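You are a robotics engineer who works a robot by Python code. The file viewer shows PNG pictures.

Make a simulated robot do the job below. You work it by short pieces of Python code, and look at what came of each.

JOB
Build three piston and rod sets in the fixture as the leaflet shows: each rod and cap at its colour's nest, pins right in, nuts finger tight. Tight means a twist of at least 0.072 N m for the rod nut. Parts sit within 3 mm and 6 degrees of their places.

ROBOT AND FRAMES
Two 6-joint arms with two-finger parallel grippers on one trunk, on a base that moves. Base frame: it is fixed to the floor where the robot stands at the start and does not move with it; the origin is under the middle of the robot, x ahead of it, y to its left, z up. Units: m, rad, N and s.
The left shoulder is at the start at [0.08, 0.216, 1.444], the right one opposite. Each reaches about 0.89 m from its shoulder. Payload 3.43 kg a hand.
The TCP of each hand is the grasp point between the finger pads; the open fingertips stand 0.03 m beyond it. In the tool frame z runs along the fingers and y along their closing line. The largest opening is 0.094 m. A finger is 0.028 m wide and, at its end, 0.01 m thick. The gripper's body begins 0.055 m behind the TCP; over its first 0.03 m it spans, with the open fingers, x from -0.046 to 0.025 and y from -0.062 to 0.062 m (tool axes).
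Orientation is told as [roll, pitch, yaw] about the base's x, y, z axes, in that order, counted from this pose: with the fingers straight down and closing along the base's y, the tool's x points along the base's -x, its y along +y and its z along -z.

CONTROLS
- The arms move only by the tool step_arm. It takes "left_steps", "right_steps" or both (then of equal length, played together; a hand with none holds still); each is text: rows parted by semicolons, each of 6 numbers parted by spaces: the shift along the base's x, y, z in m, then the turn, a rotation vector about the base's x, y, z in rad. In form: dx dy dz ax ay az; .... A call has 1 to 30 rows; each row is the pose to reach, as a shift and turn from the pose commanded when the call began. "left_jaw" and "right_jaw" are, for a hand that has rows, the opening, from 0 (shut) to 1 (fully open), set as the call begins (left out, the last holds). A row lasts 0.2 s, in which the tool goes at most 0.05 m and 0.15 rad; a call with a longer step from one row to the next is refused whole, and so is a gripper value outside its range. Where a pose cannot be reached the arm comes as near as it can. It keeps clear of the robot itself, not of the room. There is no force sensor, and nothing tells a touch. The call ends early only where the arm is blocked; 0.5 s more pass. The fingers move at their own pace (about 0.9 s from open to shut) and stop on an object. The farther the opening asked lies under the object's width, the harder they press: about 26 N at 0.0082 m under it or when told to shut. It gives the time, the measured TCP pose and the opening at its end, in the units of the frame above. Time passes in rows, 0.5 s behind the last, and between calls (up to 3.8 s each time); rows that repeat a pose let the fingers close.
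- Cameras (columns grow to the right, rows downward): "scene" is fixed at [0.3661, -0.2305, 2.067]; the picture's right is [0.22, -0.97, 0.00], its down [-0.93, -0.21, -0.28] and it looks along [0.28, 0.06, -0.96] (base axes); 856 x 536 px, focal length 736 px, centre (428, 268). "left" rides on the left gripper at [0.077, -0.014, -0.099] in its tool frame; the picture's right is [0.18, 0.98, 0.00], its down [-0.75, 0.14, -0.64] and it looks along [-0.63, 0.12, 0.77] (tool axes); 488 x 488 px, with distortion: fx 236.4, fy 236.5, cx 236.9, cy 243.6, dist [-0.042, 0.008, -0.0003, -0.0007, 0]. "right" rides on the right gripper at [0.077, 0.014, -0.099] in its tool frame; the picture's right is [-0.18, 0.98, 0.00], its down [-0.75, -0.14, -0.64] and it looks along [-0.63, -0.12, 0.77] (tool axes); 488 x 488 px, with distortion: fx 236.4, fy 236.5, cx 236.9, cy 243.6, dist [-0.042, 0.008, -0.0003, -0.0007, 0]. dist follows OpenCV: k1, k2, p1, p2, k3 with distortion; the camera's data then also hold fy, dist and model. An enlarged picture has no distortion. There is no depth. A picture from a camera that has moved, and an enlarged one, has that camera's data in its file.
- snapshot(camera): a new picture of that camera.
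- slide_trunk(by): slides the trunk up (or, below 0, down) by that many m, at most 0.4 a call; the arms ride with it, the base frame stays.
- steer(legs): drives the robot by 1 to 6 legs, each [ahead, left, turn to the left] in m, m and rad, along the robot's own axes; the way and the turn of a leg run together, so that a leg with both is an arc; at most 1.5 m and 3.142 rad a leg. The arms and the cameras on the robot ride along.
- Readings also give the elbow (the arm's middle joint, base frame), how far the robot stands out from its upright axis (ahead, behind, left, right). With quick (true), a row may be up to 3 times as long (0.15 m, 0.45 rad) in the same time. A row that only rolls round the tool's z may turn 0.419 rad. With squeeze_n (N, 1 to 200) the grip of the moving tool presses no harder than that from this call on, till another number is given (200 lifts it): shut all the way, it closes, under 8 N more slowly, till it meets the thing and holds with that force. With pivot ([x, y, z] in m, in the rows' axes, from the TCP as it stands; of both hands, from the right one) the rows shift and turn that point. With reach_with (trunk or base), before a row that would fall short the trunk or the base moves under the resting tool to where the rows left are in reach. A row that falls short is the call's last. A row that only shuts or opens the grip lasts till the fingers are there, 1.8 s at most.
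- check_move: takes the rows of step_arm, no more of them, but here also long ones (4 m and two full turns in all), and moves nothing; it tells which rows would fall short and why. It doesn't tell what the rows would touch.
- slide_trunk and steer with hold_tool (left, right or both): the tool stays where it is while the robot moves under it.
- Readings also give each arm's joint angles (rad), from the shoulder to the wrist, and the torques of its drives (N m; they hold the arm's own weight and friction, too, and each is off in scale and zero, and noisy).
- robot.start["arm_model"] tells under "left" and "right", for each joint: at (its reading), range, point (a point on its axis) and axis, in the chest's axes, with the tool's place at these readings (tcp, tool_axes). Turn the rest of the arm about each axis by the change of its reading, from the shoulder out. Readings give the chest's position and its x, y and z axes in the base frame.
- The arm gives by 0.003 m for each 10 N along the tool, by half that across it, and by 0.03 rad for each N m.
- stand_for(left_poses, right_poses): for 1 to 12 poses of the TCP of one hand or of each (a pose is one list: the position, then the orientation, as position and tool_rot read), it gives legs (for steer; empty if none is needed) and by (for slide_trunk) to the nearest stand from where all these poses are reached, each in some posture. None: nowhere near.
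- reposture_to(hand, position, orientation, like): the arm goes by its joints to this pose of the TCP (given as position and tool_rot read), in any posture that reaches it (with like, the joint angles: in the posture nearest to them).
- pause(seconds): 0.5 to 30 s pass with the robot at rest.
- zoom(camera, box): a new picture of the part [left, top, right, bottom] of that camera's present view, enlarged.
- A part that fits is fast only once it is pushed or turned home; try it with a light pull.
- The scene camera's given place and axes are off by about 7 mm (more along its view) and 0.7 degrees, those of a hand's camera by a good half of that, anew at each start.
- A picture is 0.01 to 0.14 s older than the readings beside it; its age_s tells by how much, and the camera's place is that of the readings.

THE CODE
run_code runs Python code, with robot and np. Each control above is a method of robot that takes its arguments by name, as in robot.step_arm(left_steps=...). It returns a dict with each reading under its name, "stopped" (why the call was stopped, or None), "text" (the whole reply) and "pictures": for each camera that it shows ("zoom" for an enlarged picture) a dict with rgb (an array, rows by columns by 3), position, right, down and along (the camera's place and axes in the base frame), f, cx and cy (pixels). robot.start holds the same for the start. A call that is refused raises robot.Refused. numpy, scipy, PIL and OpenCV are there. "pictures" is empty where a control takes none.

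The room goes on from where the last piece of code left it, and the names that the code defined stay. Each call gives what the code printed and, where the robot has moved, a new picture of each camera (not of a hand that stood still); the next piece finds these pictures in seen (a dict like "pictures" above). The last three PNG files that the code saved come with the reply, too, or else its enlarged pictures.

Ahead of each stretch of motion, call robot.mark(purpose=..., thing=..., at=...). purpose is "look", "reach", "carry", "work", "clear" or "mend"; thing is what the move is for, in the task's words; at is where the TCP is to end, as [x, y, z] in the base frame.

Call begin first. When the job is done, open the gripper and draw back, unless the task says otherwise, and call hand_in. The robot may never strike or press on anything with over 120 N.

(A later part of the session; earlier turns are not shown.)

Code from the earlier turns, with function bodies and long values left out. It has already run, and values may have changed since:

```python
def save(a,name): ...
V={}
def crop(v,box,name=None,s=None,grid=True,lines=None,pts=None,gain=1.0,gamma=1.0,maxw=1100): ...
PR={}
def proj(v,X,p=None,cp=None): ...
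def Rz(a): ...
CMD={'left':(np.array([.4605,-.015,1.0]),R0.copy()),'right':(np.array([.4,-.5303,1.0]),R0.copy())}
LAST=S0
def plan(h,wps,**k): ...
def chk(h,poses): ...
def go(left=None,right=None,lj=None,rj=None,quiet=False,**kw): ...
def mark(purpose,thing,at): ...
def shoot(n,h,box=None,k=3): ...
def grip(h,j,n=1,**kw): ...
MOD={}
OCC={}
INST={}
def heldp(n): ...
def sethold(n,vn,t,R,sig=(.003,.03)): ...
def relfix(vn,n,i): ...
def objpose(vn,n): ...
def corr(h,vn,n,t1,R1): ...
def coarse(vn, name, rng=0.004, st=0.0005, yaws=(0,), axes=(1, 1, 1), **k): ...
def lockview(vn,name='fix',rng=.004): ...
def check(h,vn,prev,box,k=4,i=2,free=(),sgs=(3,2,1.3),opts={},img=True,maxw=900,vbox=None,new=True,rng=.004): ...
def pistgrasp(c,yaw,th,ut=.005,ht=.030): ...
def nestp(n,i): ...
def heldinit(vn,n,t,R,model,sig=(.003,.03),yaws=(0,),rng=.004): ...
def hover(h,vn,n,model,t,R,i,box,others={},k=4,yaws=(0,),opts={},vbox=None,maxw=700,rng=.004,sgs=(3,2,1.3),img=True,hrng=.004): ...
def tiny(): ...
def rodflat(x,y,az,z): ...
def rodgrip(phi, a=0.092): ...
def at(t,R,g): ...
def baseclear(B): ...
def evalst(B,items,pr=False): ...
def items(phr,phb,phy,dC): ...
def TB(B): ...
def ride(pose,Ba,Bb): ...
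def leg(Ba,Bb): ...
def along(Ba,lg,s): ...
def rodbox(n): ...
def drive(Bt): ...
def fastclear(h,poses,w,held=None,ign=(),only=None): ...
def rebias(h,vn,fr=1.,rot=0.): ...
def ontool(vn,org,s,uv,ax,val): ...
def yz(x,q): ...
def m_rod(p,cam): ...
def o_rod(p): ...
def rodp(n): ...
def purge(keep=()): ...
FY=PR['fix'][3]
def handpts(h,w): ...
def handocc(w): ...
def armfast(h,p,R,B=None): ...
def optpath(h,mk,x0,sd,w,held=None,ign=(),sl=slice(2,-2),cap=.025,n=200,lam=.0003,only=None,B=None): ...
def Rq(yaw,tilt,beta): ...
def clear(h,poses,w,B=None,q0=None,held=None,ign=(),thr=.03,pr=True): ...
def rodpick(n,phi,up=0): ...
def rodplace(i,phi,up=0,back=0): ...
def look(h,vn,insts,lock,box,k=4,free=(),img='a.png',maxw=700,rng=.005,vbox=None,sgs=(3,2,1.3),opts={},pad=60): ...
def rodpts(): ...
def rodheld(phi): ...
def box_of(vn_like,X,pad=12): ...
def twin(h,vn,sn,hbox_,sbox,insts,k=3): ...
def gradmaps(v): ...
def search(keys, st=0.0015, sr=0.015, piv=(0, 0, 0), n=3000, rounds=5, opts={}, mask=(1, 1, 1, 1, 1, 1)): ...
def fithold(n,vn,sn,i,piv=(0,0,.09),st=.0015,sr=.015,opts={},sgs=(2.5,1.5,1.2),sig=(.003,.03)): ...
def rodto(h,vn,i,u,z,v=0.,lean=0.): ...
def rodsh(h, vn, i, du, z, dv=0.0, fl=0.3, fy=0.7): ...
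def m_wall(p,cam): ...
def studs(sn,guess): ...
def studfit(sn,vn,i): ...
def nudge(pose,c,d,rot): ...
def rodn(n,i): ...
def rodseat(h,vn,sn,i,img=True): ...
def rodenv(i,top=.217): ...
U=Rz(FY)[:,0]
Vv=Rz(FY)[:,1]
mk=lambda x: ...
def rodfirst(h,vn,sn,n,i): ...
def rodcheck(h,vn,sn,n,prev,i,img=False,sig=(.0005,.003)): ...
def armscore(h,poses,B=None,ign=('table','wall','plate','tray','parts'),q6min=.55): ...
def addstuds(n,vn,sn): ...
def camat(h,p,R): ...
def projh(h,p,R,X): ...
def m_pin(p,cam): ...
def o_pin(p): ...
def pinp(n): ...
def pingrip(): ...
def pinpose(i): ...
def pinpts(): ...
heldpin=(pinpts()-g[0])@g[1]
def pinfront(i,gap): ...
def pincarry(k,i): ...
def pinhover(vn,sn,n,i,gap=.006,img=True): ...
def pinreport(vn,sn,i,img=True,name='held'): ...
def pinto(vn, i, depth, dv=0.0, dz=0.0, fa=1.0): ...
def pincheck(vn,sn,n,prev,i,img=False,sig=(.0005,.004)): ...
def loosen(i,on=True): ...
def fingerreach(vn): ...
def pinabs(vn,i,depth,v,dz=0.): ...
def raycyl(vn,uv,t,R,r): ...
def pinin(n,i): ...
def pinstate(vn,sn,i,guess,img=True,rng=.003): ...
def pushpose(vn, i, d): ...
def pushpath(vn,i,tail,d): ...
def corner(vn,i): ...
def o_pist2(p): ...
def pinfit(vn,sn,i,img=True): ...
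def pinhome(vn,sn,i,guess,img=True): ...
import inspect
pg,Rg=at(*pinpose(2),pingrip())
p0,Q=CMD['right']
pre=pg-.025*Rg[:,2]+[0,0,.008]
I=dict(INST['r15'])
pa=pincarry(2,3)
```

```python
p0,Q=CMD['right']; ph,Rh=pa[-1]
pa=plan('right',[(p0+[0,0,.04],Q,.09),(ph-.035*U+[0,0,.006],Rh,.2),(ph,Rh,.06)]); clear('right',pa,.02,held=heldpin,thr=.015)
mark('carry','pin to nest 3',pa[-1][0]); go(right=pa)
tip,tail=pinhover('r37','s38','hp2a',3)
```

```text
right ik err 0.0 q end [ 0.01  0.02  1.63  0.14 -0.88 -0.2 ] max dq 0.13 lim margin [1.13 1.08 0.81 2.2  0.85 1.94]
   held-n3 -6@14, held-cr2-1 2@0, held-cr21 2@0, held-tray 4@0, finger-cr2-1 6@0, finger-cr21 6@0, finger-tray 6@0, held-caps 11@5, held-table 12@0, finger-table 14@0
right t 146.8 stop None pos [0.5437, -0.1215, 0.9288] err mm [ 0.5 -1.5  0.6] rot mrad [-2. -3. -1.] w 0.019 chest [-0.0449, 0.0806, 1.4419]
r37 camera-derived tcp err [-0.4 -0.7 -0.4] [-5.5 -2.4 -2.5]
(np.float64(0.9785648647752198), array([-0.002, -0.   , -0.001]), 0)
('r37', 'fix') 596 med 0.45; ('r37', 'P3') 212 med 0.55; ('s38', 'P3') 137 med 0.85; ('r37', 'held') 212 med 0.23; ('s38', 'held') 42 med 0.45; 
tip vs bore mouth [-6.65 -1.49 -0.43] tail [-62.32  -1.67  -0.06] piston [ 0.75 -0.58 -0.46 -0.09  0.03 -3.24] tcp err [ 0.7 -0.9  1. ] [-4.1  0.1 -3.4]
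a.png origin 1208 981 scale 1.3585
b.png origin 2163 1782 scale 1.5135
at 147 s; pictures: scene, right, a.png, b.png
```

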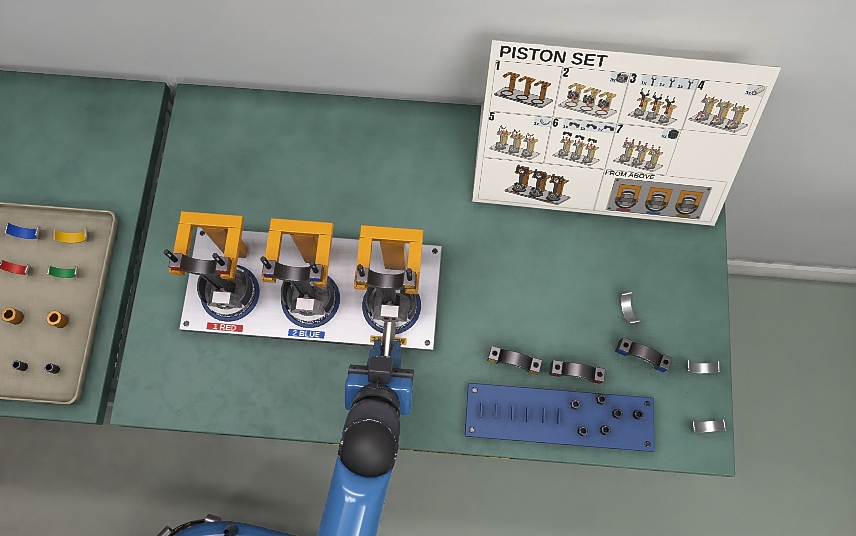

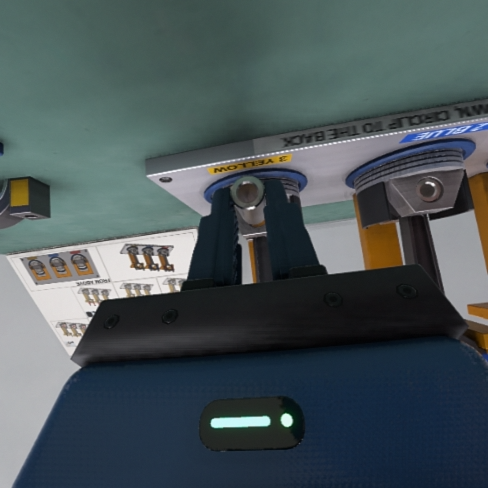

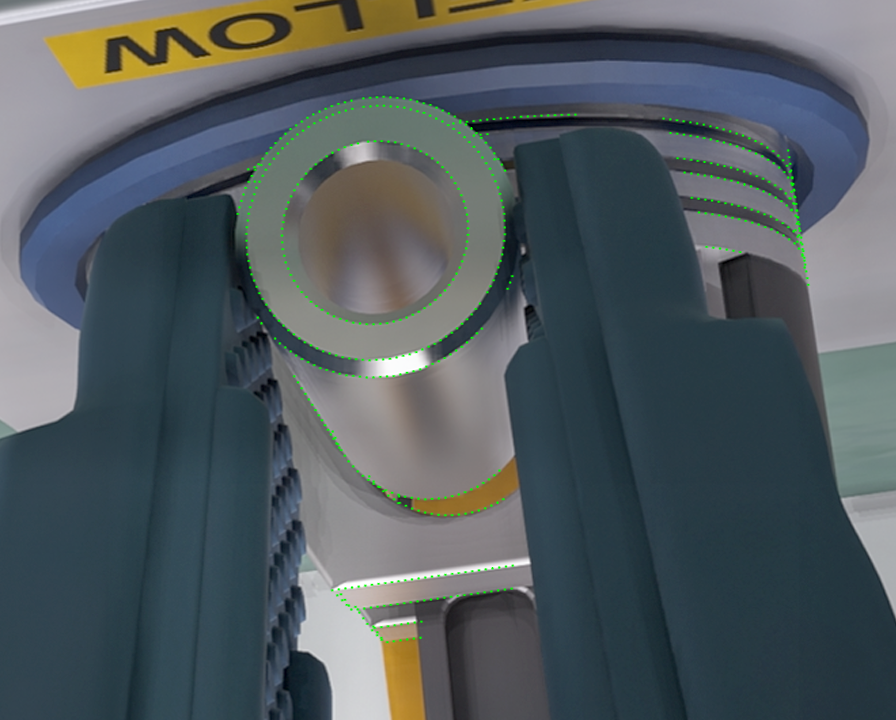

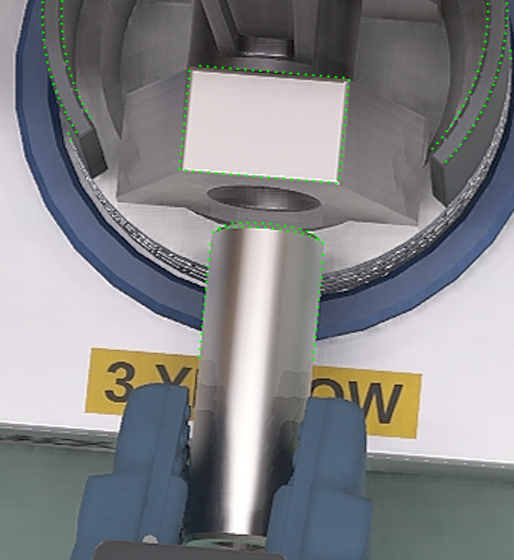

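```python
g=pinto('r37',3,-.002,fa=.9); print((g[0]-CMD['right'][0])@Rz(FY)*1000)
mark('carry','pin to nest 3',g[0]); go(right=plan('right',[(*g,.02)],smooth=.2))
tip,tail=pincheck('r38','s39','hp2b','hp2a',3)
```

```text
[4.5172 1.5615 0.0563]
right t 147.7 stop None pos [0.5476, -0.1188, 0.9281] err mm [ 0.1 -1.  -0.1] rot mrad [-3.  3.  0.] w 0.019 chest [-0.0448, 0.0806, 1.4419]
r38 camera-derived tcp err [-1.   0.1 -0.8] [-4.4  3.9 -0.2]
('r38', 'fix') 778 med 0.53; ('r38', 'P2') 1120 med 0.35; ('r38', 'P3') 196 med 0.45; ('s39', 'P3') 160 med 0.86; ('r38', 'held') 189 med 0.13; ('s39', 'held') 43 med 0.17; 
slip [-0.1 -0.   0.2 -0.2 -1.1 -0.2]
tip vs bore mouth [-2.62  0.68 -1.47] tail [-58.3    0.59  -1.14] piston [ 0.59 -0.5  -0.38 -0.05  0.07 -1.43] tcp err [-0.3 -0.5 -0. ] [-4.7  6.5 -2. ]
at 148 s; pictures: scene, right, t.png
```

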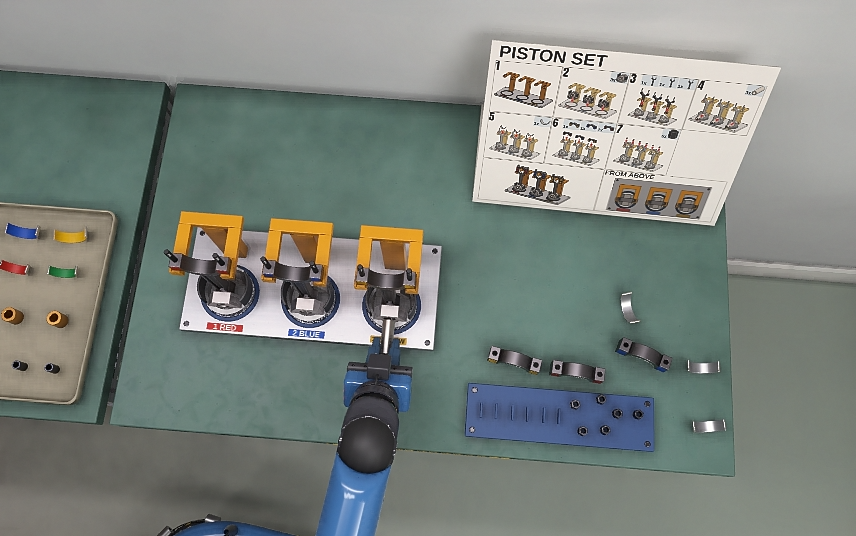

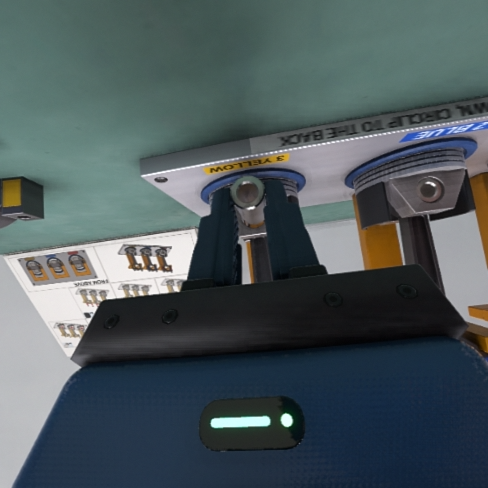

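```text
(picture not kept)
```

```python
g=pinto('r38',3,-.0007,dv=.0002,fa=.5); print((g[0]-CMD['right'][0])@Rz(FY)*1000)
mark('carry','pin to nest 3',g[0]); go(right=plan('right',[(*g,.015)],smooth=.2))
tip,tail=pincheck('r39','s40','hp2c','hp2b',3)
```

```text
[ 1.8488 -0.4536  1.2869]
right t 148.3 stop None pos [0.5505, -0.1201, 0.9298] err mm [ 1.1 -2.1  0.3] rot mrad [-3. -2. -1.] w 0.019 chest [-0.0448, 0.0806, 1.4419]
r39 camera-derived tcp err [-0.  -1.3 -0.3] [-2.2 -2.   0.4]
('r39', 'fix') 785 med 0.55; ('r39', 'P2') 1093 med 0.33; ('r39', 'P3') 289 med 0.58; ('s40', 'P3') 154 med 0.75; ('r39', 'held') 186 med 0.16; ('s40', 'held') 46 med 0.26; 
slip [-0.   0.   0.1 -0.3  1.  -0.3]
tip vs bore mouth [-0.37 -1.08  0.82] tail [-56.04  -1.5    0.78] piston [ 0.66 -0.46 -0.39 -0.09  0.04 -6.9 ] tcp err [ 0.1 -1.6  0.6] [-3.1  2.  -1.5]
at 148 s; pictures: scene, t.png
```

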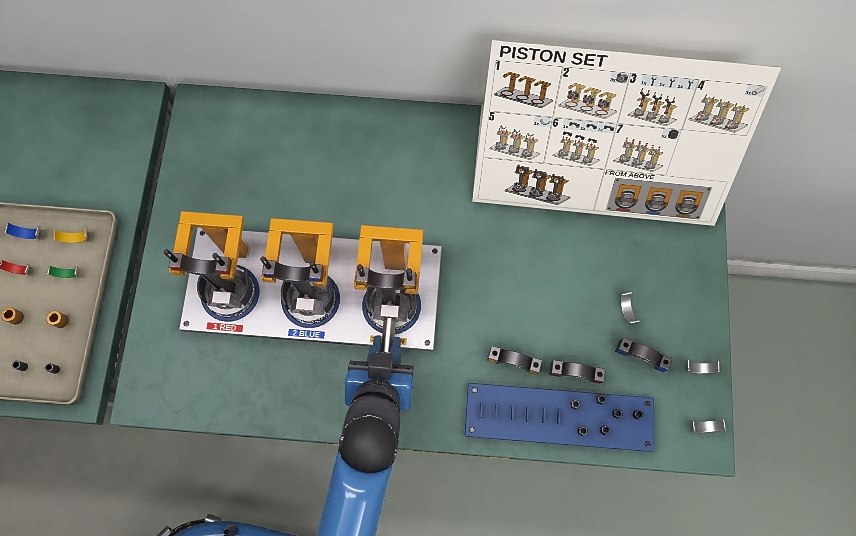

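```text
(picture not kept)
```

```python
loosen(3)
g=nudge(CMD['right'],CMD['right'][0],[.0035,.00065,-.0004],[0,0,0]); g0=nudge(CMD['right'],CMD['right'][0],[.0006,.00065,-.0004],[0,0,0])
mark('work','pin into nest 3',g[0]); go(right=[g0]+[(g0[0]+f*(g[0]-g0[0]),g[1]) for f in(.5,1)])
tip,tail=pincheck('r40','s41','hp2d','hp2c',3,img=True)
```

```text
right t 149.3 stop None pos [0.552, -0.1183, 0.9279] err mm [-0.7 -1.4 -1.2] rot mrad [-5.  2. -3.] w 0.019 chest [-0.0448, 0.0805, 1.4419]
r40 camera-derived tcp err [-0.  -0.4 -1.3] [-4.5  2.1  1.1]
('r40', 'fix') 787 med 0.55; ('r40', 'P2') 1072 med 0.36; ('r40', 'P3') 331 med 0.5; ('s41', 'P3') 156 med 0.75; ('r40', 'held') 178 med 0.18; ('s41', 'held') 22 med 0.25; 
slip [ 0.  -0.   0.1  1.1  2.9  1.1]
tip vs bore mouth [ 2.72 -0.17 -0.03] tail [-52.96  -0.26   0.11] piston [ 0.56 -0.55 -0.4  -1.57  2.3  -2.74] tcp err [-0.3 -1.4  0.5] [-3.6  4.6 -1.8]
a.png origin 939 753 scale 1.3585
b.png origin 2163 1782 scale 1.5135
at 149 s; pictures: scene, right, a.png, b.png
```

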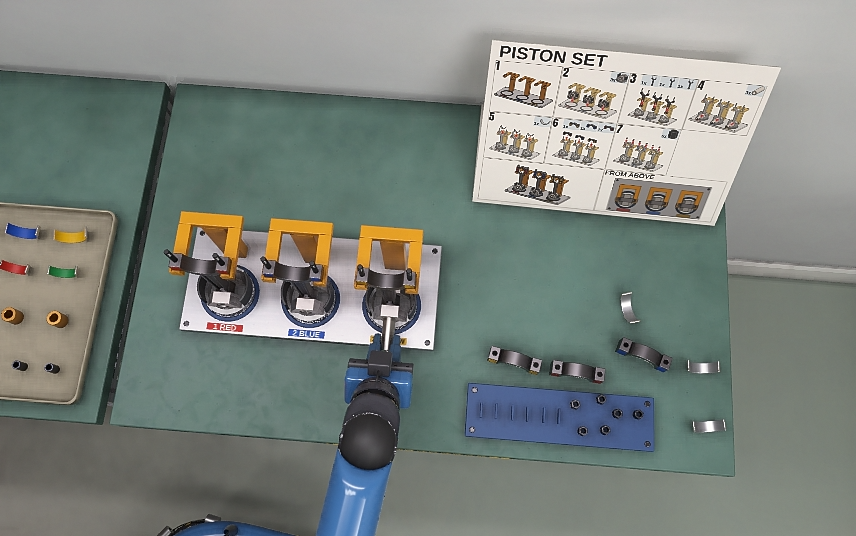

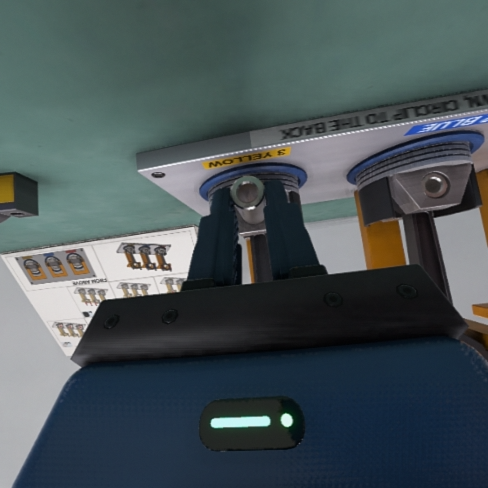

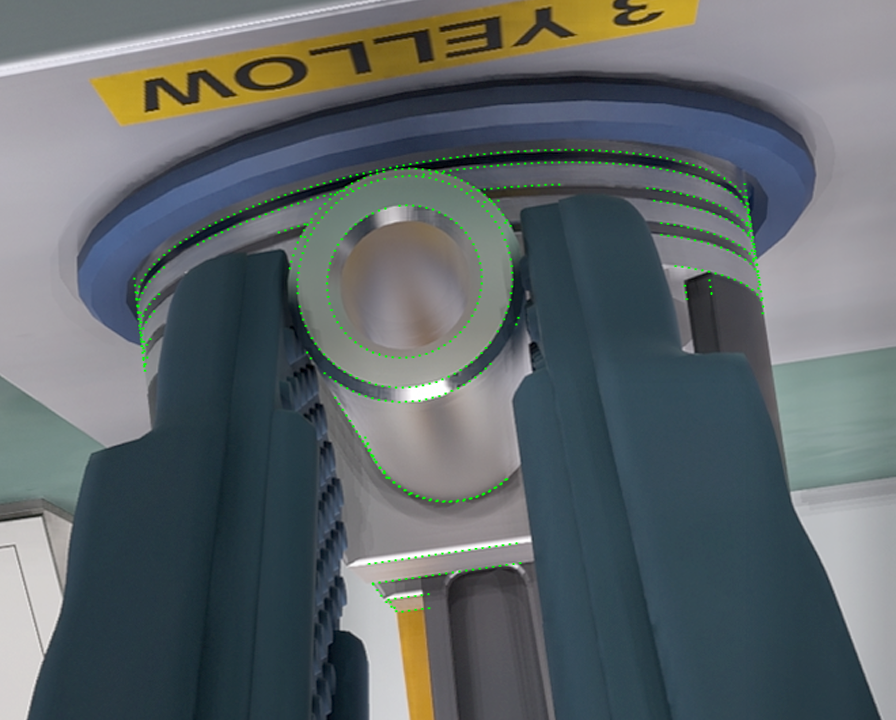

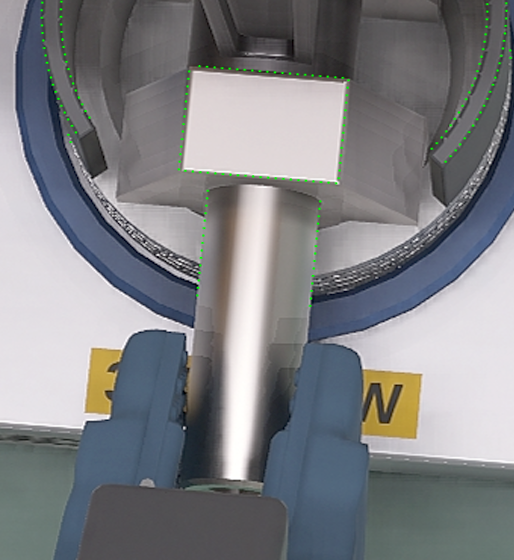

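```python
g1=pinabs('r40',3,.014,.0003,.0001); g=pinabs('r40',3,.0235,.0003,.0001); print((g[0]-CMD['right'][0])@Rz(FY)*1000)
mark('work','pin into nest 3',g[0]); go(right=plan('right',[(*g1,.02),(*g,.015)],smooth=.2))
tip,tail=pincheck('r41','s42','hp2e','hp2d',3,img=False)
```

```text
[20.7122  0.8993  0.0687]
right t 151.2 stop None pos [0.5736, -0.1135, 0.9301] err mm [ 0.5 -0.4  0.9] rot mrad [-3.  4.  2.] w 0.019 chest [-0.0451, 0.0802, 1.4419]
r41 camera-derived tcp err [ 0.2  0.5 -1.1] [-5.2  1.2 -1.4]
('r41', 'fix') 777 med 0.7; ('r41', 'P2') 1010 med 0.38; ('r41', 'P3') 652 med 0.23; ('s42', 'P3') 148 med 1.15; ('r41', 'held') 169 med 0.16; 
slip [-0.   0.   0.  -0.4  0.1 -0.4]
tip vs bore mouth [23.93  0.11 -0.09] tail [-31.74  -0.71   0.14] piston [  0.62   0.3   -0.35  -0.45  -0.64 -15.61] tcp err [ 0.1 -1.2  0.3] [-3.8  3.1 -2.2]
at 151 s; pictures: scene, right, t.png
```

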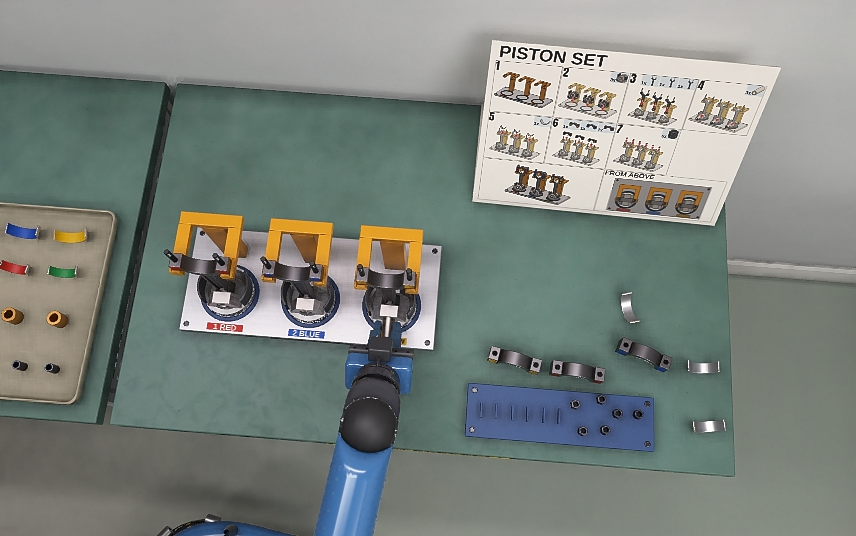

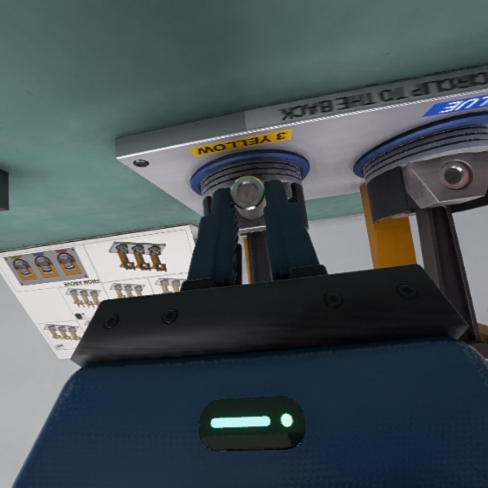

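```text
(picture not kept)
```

```python
g=pinabs('r41',3,.028,.0002,.0001); print((g[0]-CMD['right'][0])@Rz(FY)*1000)
mark('work','pin into nest 3',g[0]); go(right=plan('right',[(*g,.02)],smooth=.1))
grip('right',.40)
tip,tail=pinstate('r42','s43',3,.028); WP=LAST['right_width']; print(WP)
```

```text
[ 4.0862 -0.3059  0.1422]
right t 152.6 stop None pos [0.5774, -0.114, 0.9291] err mm [ 0.2 -1.2 -0.2] rot mrad [-4.  1. -2.] w 0.019 chest [-0.0444, 0.0802, 1.4429]
right t 153.9 stop None pos [0.5777, -0.114, 0.9294] err mm [ 0.5 -1.2  0.1] rot mrad [-4.  1. -2.] w 0.0369 chest [-0.0459, 0.0794, 1.4441]
r42 camera-derived tcp err [ 0.3 -0.5 -0. ] [-3.7  0.2  0.4]
('r42', 'fix') 848 med 0.67; ('r42', 'P2') 991 med 0.37; ('r42', 'P3') 716 med 0.22; ('s43', 'P3') 153 med 1.29; ('r42', 'pin') 216 med 0.2; ('s43', 'pin') 11 med 0.42; 
sd [0.3185 0.1075 0.191  5.0608 3.5246]
tip vs bore mouth [27.27 -0.09 -0.33] tail [-28.4   -0.29  -0.55] piston [  0.55   0.2   -0.3   -0.51  -0.68 -12.44] tcp err [ 0.2 -1.1  0.6] [-3.5  2.5 -1.6]
a.png origin 927 709 scale 1.3585
b.png origin 2159 1782 scale 1.5135
0.0369
at 154 s; pictures: scene, right, a.png, b.png
```

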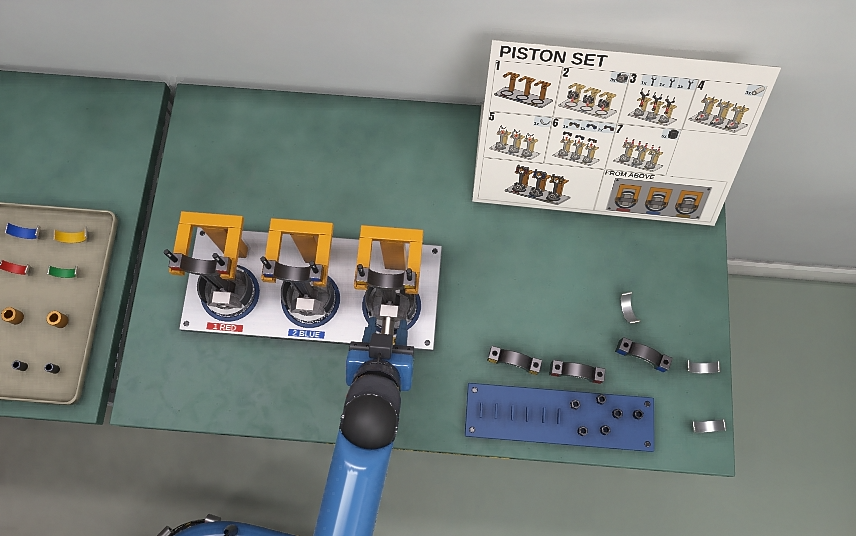

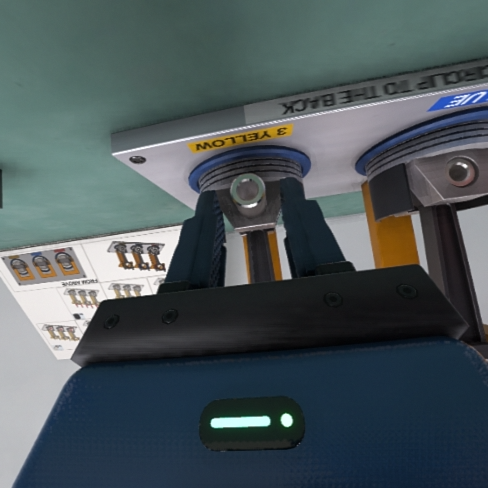

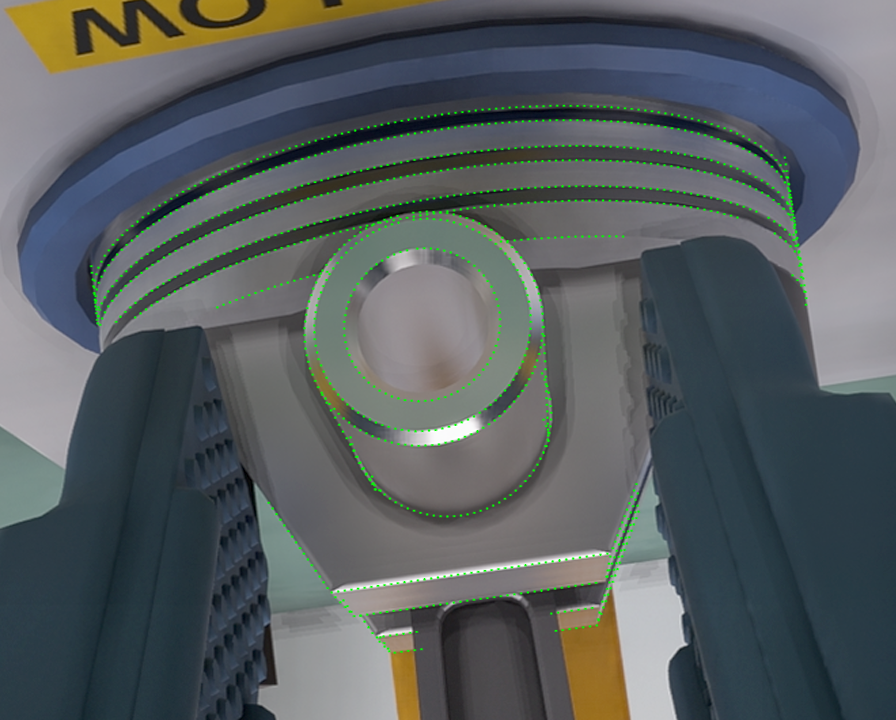

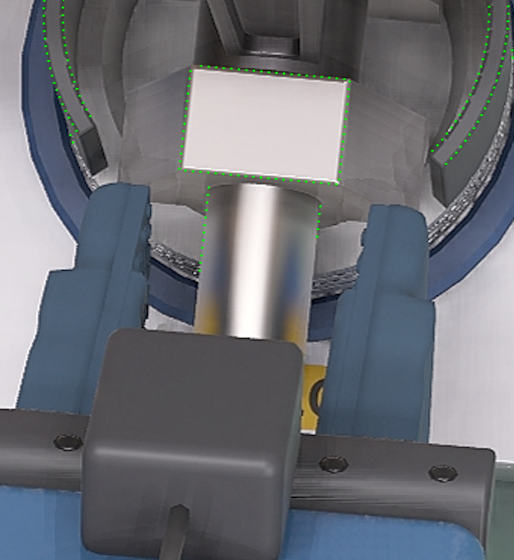

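```python
pa=pushpath('r42',3,tail[0],-.011); print(len(pa),armscore('right',pa))
mark('work','pin into nest 3',pa[-1][0]); go(right=pa)
tip,tail=pinstate('r43','s44',3,.0447,img=False); print((corner('r43',3)*1000).round(2))
```

```text
11 (np.float64(0.1691772474347997), np.float64(0.12542508053840723))
right t 156.4 stop None pos [0.5721, -0.1387, 0.9197] err mm [ 0.1 -1.4 -1.9] rot mrad [-3.  1. -0.] w 0.0369 chest [-0.0457, 0.0793, 1.4441]
r43 camera-derived tcp err [-0.7  2.3 -1.6] [-2.3  0.1  2.6]
('r43', 'fix') 694 med 0.68; ('r43', 'P2') 712 med 0.33; ('r43', 'P3') 814 med 0.26; ('s44', 'P3') 152 med 0.86; ('r43', 'pin') 52 med 0.2; ('s44', 'pin') 14 med 0.19; 
sd [0.4421 0.1623 0.199  5.7171 5.4889]
tip vs bore mouth [43.82 -0.01 -0.23] tail [-11.86   0.04  -0.28] piston [  0.83   0.27  -0.46   0.82   0.17 -11.79] tcp err [-0.7 -0.2 -0.9] [-2.4  2.9 -0.3]
[-12.15  -4.17   3.88]
at 156 s; pictures: scene, right, t.png
```

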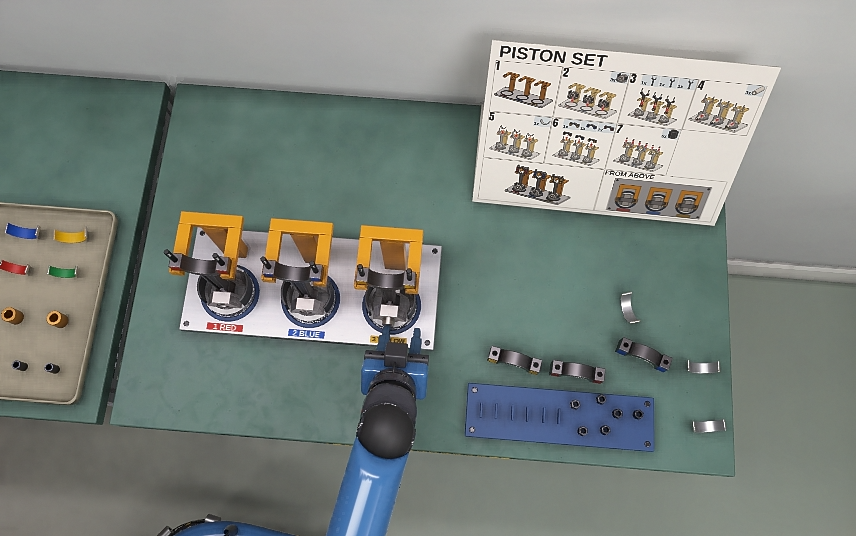

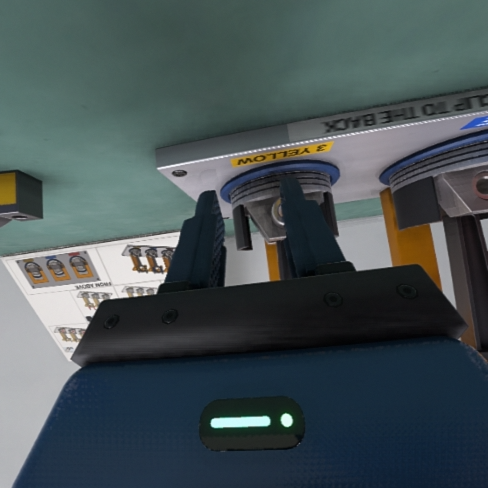

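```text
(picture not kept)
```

```python
g=pushpose('r43',3,.0023); print((g[0]-CMD['right'][0])@Rz(FY)*1000)
mark('work','pin home in nest 3',g[0]); go(right=plan('right',[(*g,.015)],smooth=.2))
tip,tail=pinhome('r44','s45',3,.0576)
```

```text
[14.4525 -1.1263  1.3155]
right t 157.7 stop None pos [0.5849, -0.1381, 0.9228] err mm [-1.5 -1.7 -0.1] rot mrad [-3.  3.  1.] w 0.037 chest [-0.0458, 0.0794, 1.4441]
r44 camera-derived tcp err [-2.5  0.5 -0.8] [-3.2  1.9  1. ]
('r44', 'fix') 724 med 0.78; ('r44', 'P2') 662 med 0.37; ('r44', 'P3') 1014 med 0.23; ('s45', 'P3') 141 med 0.8; ('r44', 'pin') 12 med 0.13; 
sd [1.1717 0.0942 0.1449 0.9989 0.9894]
tip vs bore mouth [57.05  0.05 -0.19] tail [ 1.38  0.05 -0.19] piston [ 0.85  0.08 -0.42  0.62 -0.07 -6.79] tcp err [-1.9 -1.2  0.5] [-2.2  3.8  0.5]
a.png origin 1116 723 scale 1.3585
b.png origin 2160 1781 scale 1.5135
corner [ 1.02 -5.83  6.5 ]
at 158 s; pictures: scene, right, a.png, b.png
```

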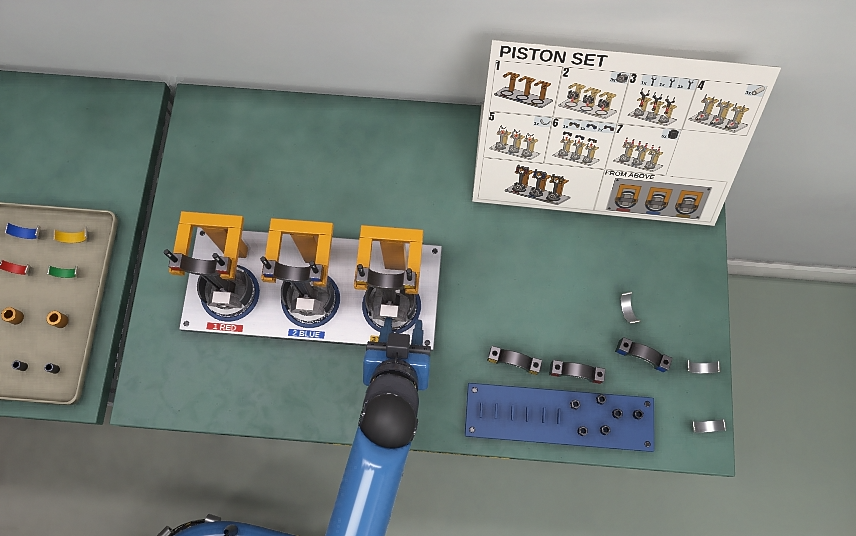

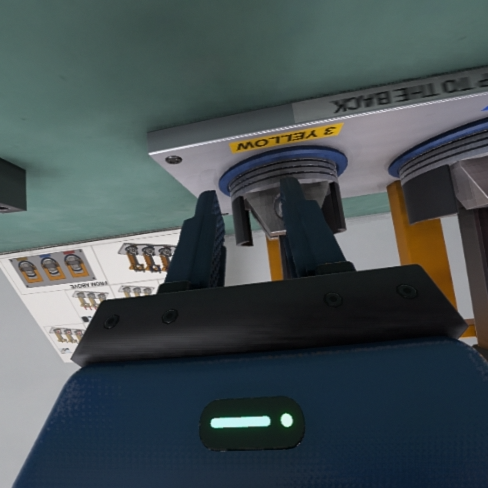

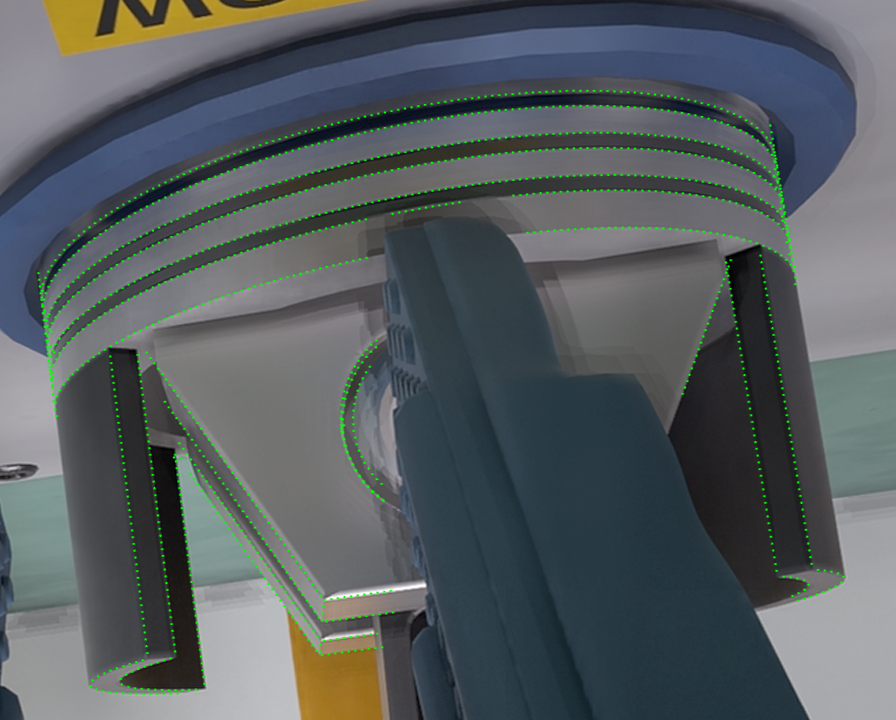

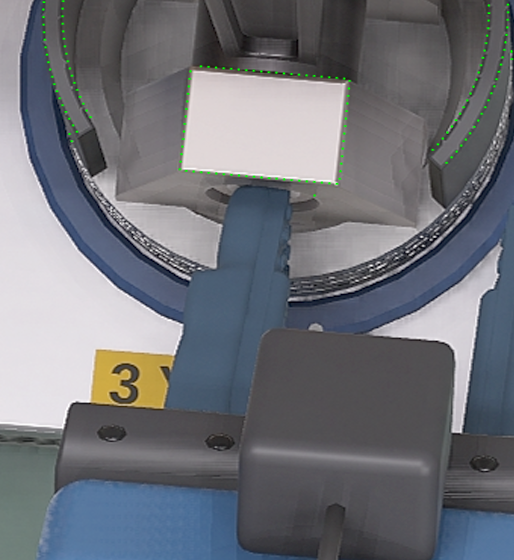

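```python
loosen(3,False); PR['P3'][3:5]=0
shoot('s46','scene',[460,280,745,460],6); purge()
save(crop('s46',[460*6,280*6,745*6,460*6],s=.75,gamma=.8),'a.png')
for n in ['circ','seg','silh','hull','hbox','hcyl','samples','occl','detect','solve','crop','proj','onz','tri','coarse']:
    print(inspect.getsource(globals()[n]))
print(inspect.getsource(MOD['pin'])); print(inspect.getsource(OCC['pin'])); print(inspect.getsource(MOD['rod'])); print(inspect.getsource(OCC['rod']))
```

```text
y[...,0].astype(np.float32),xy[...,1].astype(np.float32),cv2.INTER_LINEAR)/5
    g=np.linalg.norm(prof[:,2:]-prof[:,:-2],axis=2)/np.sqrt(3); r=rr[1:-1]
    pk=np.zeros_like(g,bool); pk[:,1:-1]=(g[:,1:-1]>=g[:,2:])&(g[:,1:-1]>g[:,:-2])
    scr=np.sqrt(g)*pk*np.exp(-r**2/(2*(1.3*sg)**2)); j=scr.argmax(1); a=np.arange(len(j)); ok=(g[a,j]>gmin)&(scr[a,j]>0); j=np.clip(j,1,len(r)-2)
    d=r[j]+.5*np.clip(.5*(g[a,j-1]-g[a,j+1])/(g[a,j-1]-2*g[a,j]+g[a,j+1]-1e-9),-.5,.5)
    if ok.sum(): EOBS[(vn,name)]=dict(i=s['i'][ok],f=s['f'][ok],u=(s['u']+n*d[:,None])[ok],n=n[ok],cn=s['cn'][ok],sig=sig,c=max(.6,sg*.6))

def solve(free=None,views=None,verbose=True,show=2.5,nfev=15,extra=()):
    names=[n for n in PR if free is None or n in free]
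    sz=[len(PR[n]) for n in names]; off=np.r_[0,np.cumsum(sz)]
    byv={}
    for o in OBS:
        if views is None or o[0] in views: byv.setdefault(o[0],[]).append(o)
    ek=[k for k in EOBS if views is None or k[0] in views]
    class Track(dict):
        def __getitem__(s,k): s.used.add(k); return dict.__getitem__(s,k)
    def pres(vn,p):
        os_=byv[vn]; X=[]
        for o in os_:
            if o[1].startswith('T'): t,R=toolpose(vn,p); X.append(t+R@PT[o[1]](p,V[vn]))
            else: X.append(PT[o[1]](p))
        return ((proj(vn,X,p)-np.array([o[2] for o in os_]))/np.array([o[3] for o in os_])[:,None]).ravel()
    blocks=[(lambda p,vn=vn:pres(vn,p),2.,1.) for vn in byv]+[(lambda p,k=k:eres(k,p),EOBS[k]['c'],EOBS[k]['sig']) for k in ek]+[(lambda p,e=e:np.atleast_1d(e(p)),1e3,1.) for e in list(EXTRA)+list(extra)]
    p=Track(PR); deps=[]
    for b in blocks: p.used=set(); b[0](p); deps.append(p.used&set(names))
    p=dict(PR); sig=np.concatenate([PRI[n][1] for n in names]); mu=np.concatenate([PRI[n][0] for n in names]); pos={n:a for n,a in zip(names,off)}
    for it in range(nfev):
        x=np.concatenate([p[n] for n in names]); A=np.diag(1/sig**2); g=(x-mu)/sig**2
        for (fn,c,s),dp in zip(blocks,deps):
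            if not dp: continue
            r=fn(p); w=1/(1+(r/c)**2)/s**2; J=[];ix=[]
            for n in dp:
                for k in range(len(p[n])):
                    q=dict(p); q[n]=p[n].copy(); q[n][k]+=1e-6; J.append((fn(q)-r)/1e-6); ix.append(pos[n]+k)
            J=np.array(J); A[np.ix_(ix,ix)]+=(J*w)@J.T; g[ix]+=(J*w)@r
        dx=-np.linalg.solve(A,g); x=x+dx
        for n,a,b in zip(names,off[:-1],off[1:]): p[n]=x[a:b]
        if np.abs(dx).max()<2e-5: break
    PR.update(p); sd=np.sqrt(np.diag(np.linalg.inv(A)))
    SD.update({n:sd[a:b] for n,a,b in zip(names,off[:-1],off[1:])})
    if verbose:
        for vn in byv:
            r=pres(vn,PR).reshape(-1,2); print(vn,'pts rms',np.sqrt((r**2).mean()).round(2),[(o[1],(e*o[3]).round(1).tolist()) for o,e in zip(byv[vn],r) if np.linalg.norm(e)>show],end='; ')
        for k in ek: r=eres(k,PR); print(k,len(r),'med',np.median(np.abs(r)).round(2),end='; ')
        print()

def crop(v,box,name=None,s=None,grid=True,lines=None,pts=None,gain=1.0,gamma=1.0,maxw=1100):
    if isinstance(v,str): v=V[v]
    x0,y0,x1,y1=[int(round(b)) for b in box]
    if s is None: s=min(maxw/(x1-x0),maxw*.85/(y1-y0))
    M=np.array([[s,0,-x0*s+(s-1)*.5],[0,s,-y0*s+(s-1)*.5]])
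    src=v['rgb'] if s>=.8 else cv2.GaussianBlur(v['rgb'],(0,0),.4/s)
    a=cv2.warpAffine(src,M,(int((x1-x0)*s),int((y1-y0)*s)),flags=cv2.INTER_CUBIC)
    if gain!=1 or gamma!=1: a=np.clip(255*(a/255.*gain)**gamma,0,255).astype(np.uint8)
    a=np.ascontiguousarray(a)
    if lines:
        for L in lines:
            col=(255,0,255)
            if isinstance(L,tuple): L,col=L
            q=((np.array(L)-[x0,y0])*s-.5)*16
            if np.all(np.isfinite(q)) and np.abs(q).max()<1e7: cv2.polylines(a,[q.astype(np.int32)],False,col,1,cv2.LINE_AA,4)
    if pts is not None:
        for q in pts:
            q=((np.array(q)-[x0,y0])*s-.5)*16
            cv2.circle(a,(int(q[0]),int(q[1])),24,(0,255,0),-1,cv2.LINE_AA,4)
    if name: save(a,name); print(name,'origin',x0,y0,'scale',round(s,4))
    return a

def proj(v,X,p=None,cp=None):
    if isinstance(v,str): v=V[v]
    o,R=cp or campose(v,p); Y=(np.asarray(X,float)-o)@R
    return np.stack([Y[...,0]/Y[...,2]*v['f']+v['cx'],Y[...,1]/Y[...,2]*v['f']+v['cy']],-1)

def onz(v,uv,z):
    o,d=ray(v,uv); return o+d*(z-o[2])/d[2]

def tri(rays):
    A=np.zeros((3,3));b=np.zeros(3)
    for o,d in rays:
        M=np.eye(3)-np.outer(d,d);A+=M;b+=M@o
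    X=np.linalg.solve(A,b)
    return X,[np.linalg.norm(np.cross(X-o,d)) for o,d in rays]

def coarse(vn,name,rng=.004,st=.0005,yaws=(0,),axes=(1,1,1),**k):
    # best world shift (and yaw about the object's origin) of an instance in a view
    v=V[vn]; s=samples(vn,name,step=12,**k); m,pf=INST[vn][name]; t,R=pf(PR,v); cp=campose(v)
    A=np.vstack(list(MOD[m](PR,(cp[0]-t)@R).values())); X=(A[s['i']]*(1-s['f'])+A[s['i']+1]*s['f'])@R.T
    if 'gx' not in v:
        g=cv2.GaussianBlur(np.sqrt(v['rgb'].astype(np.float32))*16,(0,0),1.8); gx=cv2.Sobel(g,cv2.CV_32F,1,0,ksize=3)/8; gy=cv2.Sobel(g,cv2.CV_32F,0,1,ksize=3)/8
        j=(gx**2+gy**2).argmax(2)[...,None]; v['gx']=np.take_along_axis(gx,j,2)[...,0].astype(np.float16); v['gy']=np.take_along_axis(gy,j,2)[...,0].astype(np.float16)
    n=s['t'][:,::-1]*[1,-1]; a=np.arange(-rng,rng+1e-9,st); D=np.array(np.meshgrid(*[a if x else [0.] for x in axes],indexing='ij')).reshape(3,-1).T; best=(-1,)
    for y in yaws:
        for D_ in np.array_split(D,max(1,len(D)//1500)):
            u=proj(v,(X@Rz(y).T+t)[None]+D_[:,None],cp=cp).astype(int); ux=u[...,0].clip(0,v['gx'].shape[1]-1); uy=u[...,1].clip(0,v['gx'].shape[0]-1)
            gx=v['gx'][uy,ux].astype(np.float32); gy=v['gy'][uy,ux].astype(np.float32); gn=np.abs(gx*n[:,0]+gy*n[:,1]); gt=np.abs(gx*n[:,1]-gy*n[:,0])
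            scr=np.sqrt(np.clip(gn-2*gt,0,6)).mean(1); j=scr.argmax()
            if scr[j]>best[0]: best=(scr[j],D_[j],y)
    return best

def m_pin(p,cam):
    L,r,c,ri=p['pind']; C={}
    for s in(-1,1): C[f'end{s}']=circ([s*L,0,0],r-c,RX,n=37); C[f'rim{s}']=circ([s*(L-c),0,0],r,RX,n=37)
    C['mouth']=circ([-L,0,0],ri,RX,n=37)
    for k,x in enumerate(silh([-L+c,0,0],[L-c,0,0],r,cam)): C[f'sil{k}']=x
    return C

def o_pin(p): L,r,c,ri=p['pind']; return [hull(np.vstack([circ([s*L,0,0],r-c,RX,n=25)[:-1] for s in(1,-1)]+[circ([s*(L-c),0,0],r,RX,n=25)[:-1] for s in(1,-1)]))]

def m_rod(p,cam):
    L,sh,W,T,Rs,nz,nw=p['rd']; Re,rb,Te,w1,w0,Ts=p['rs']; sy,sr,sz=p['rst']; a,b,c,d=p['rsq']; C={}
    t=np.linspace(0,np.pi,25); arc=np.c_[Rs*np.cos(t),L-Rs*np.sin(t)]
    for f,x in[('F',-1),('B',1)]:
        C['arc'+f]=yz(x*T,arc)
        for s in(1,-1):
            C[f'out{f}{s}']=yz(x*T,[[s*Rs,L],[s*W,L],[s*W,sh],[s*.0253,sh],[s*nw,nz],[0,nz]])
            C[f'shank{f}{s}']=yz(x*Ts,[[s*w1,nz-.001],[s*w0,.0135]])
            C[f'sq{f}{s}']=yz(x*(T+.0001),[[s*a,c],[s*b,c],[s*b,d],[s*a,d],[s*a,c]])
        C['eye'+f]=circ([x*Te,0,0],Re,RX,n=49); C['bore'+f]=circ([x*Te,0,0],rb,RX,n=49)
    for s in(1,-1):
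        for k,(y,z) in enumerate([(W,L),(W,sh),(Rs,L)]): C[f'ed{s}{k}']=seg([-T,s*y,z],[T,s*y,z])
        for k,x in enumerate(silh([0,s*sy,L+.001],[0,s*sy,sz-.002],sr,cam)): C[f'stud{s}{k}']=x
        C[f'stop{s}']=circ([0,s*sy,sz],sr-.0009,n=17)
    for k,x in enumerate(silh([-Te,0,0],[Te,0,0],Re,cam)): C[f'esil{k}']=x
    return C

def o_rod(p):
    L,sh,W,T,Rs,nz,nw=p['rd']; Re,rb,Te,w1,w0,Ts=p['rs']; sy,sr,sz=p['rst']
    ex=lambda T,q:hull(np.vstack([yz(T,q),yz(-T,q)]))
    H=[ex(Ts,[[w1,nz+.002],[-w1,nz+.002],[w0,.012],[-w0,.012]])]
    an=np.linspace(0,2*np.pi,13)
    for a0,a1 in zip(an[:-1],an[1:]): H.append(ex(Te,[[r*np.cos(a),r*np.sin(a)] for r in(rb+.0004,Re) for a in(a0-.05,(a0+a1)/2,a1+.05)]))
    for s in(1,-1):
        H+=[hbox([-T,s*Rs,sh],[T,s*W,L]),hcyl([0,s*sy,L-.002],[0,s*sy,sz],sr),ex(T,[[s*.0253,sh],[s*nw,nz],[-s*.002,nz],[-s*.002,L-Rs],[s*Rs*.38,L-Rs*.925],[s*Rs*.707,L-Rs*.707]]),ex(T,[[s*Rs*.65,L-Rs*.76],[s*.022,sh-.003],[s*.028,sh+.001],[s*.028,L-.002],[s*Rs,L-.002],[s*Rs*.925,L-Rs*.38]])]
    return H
at 158 s; pictures: a.png
```

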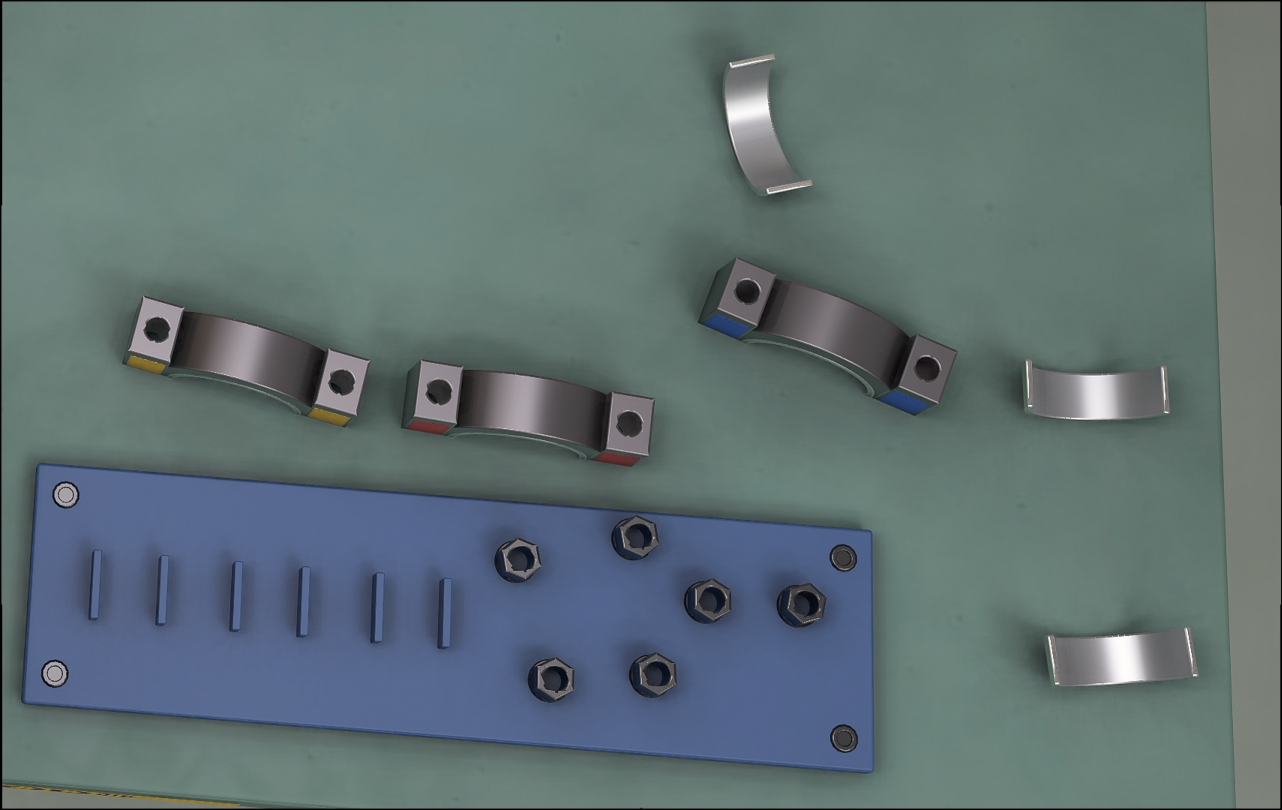

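```python
for vn in('r27','r35','r36','r14','r15'): print(vn,V[vn]['rgb'].shape,V[vn]['f'],V[vn]['cx'],V[vn]['cy'])
u=proj('r27',[[.60,-.63,.87],[.6,-.3,.87],[.7,-.5,.87]]); print(u)
crop('r27',[0,1050,1200,1600],'a.png',s=1.1,gamma=.7)
crop('r35',[0,750,1200,1300],'b.png',s=1.1,gamma=.7)
crop('r36',[100,1100,1200,1620],'c.png',s=1.1,gamma=.7)
```

```text
r27 (2928, 2928, 3) 1418.4 1421.4 1461.6
r35 (2440, 2440, 3) 1182.0 1184.5 1218.0
r36 (2928, 2928, 3) 1418.4 1421.4 1461.6
r14 (1952, 1952, 3) 945.6 947.6 974.4
r15 (1952, 1952, 3) 945.6 947.6 974.4
[[ -58.4093 1386.6346]
 [1702.4239 1177.2625]
 [ 854.6769 1386.0505]]
a.png origin 0 1050 scale 1.1
b.png origin 0 750 scale 1.1
c.png origin 100 1100 scale 1.1
at 158 s; pictures: a.png, b.png, c.png
```

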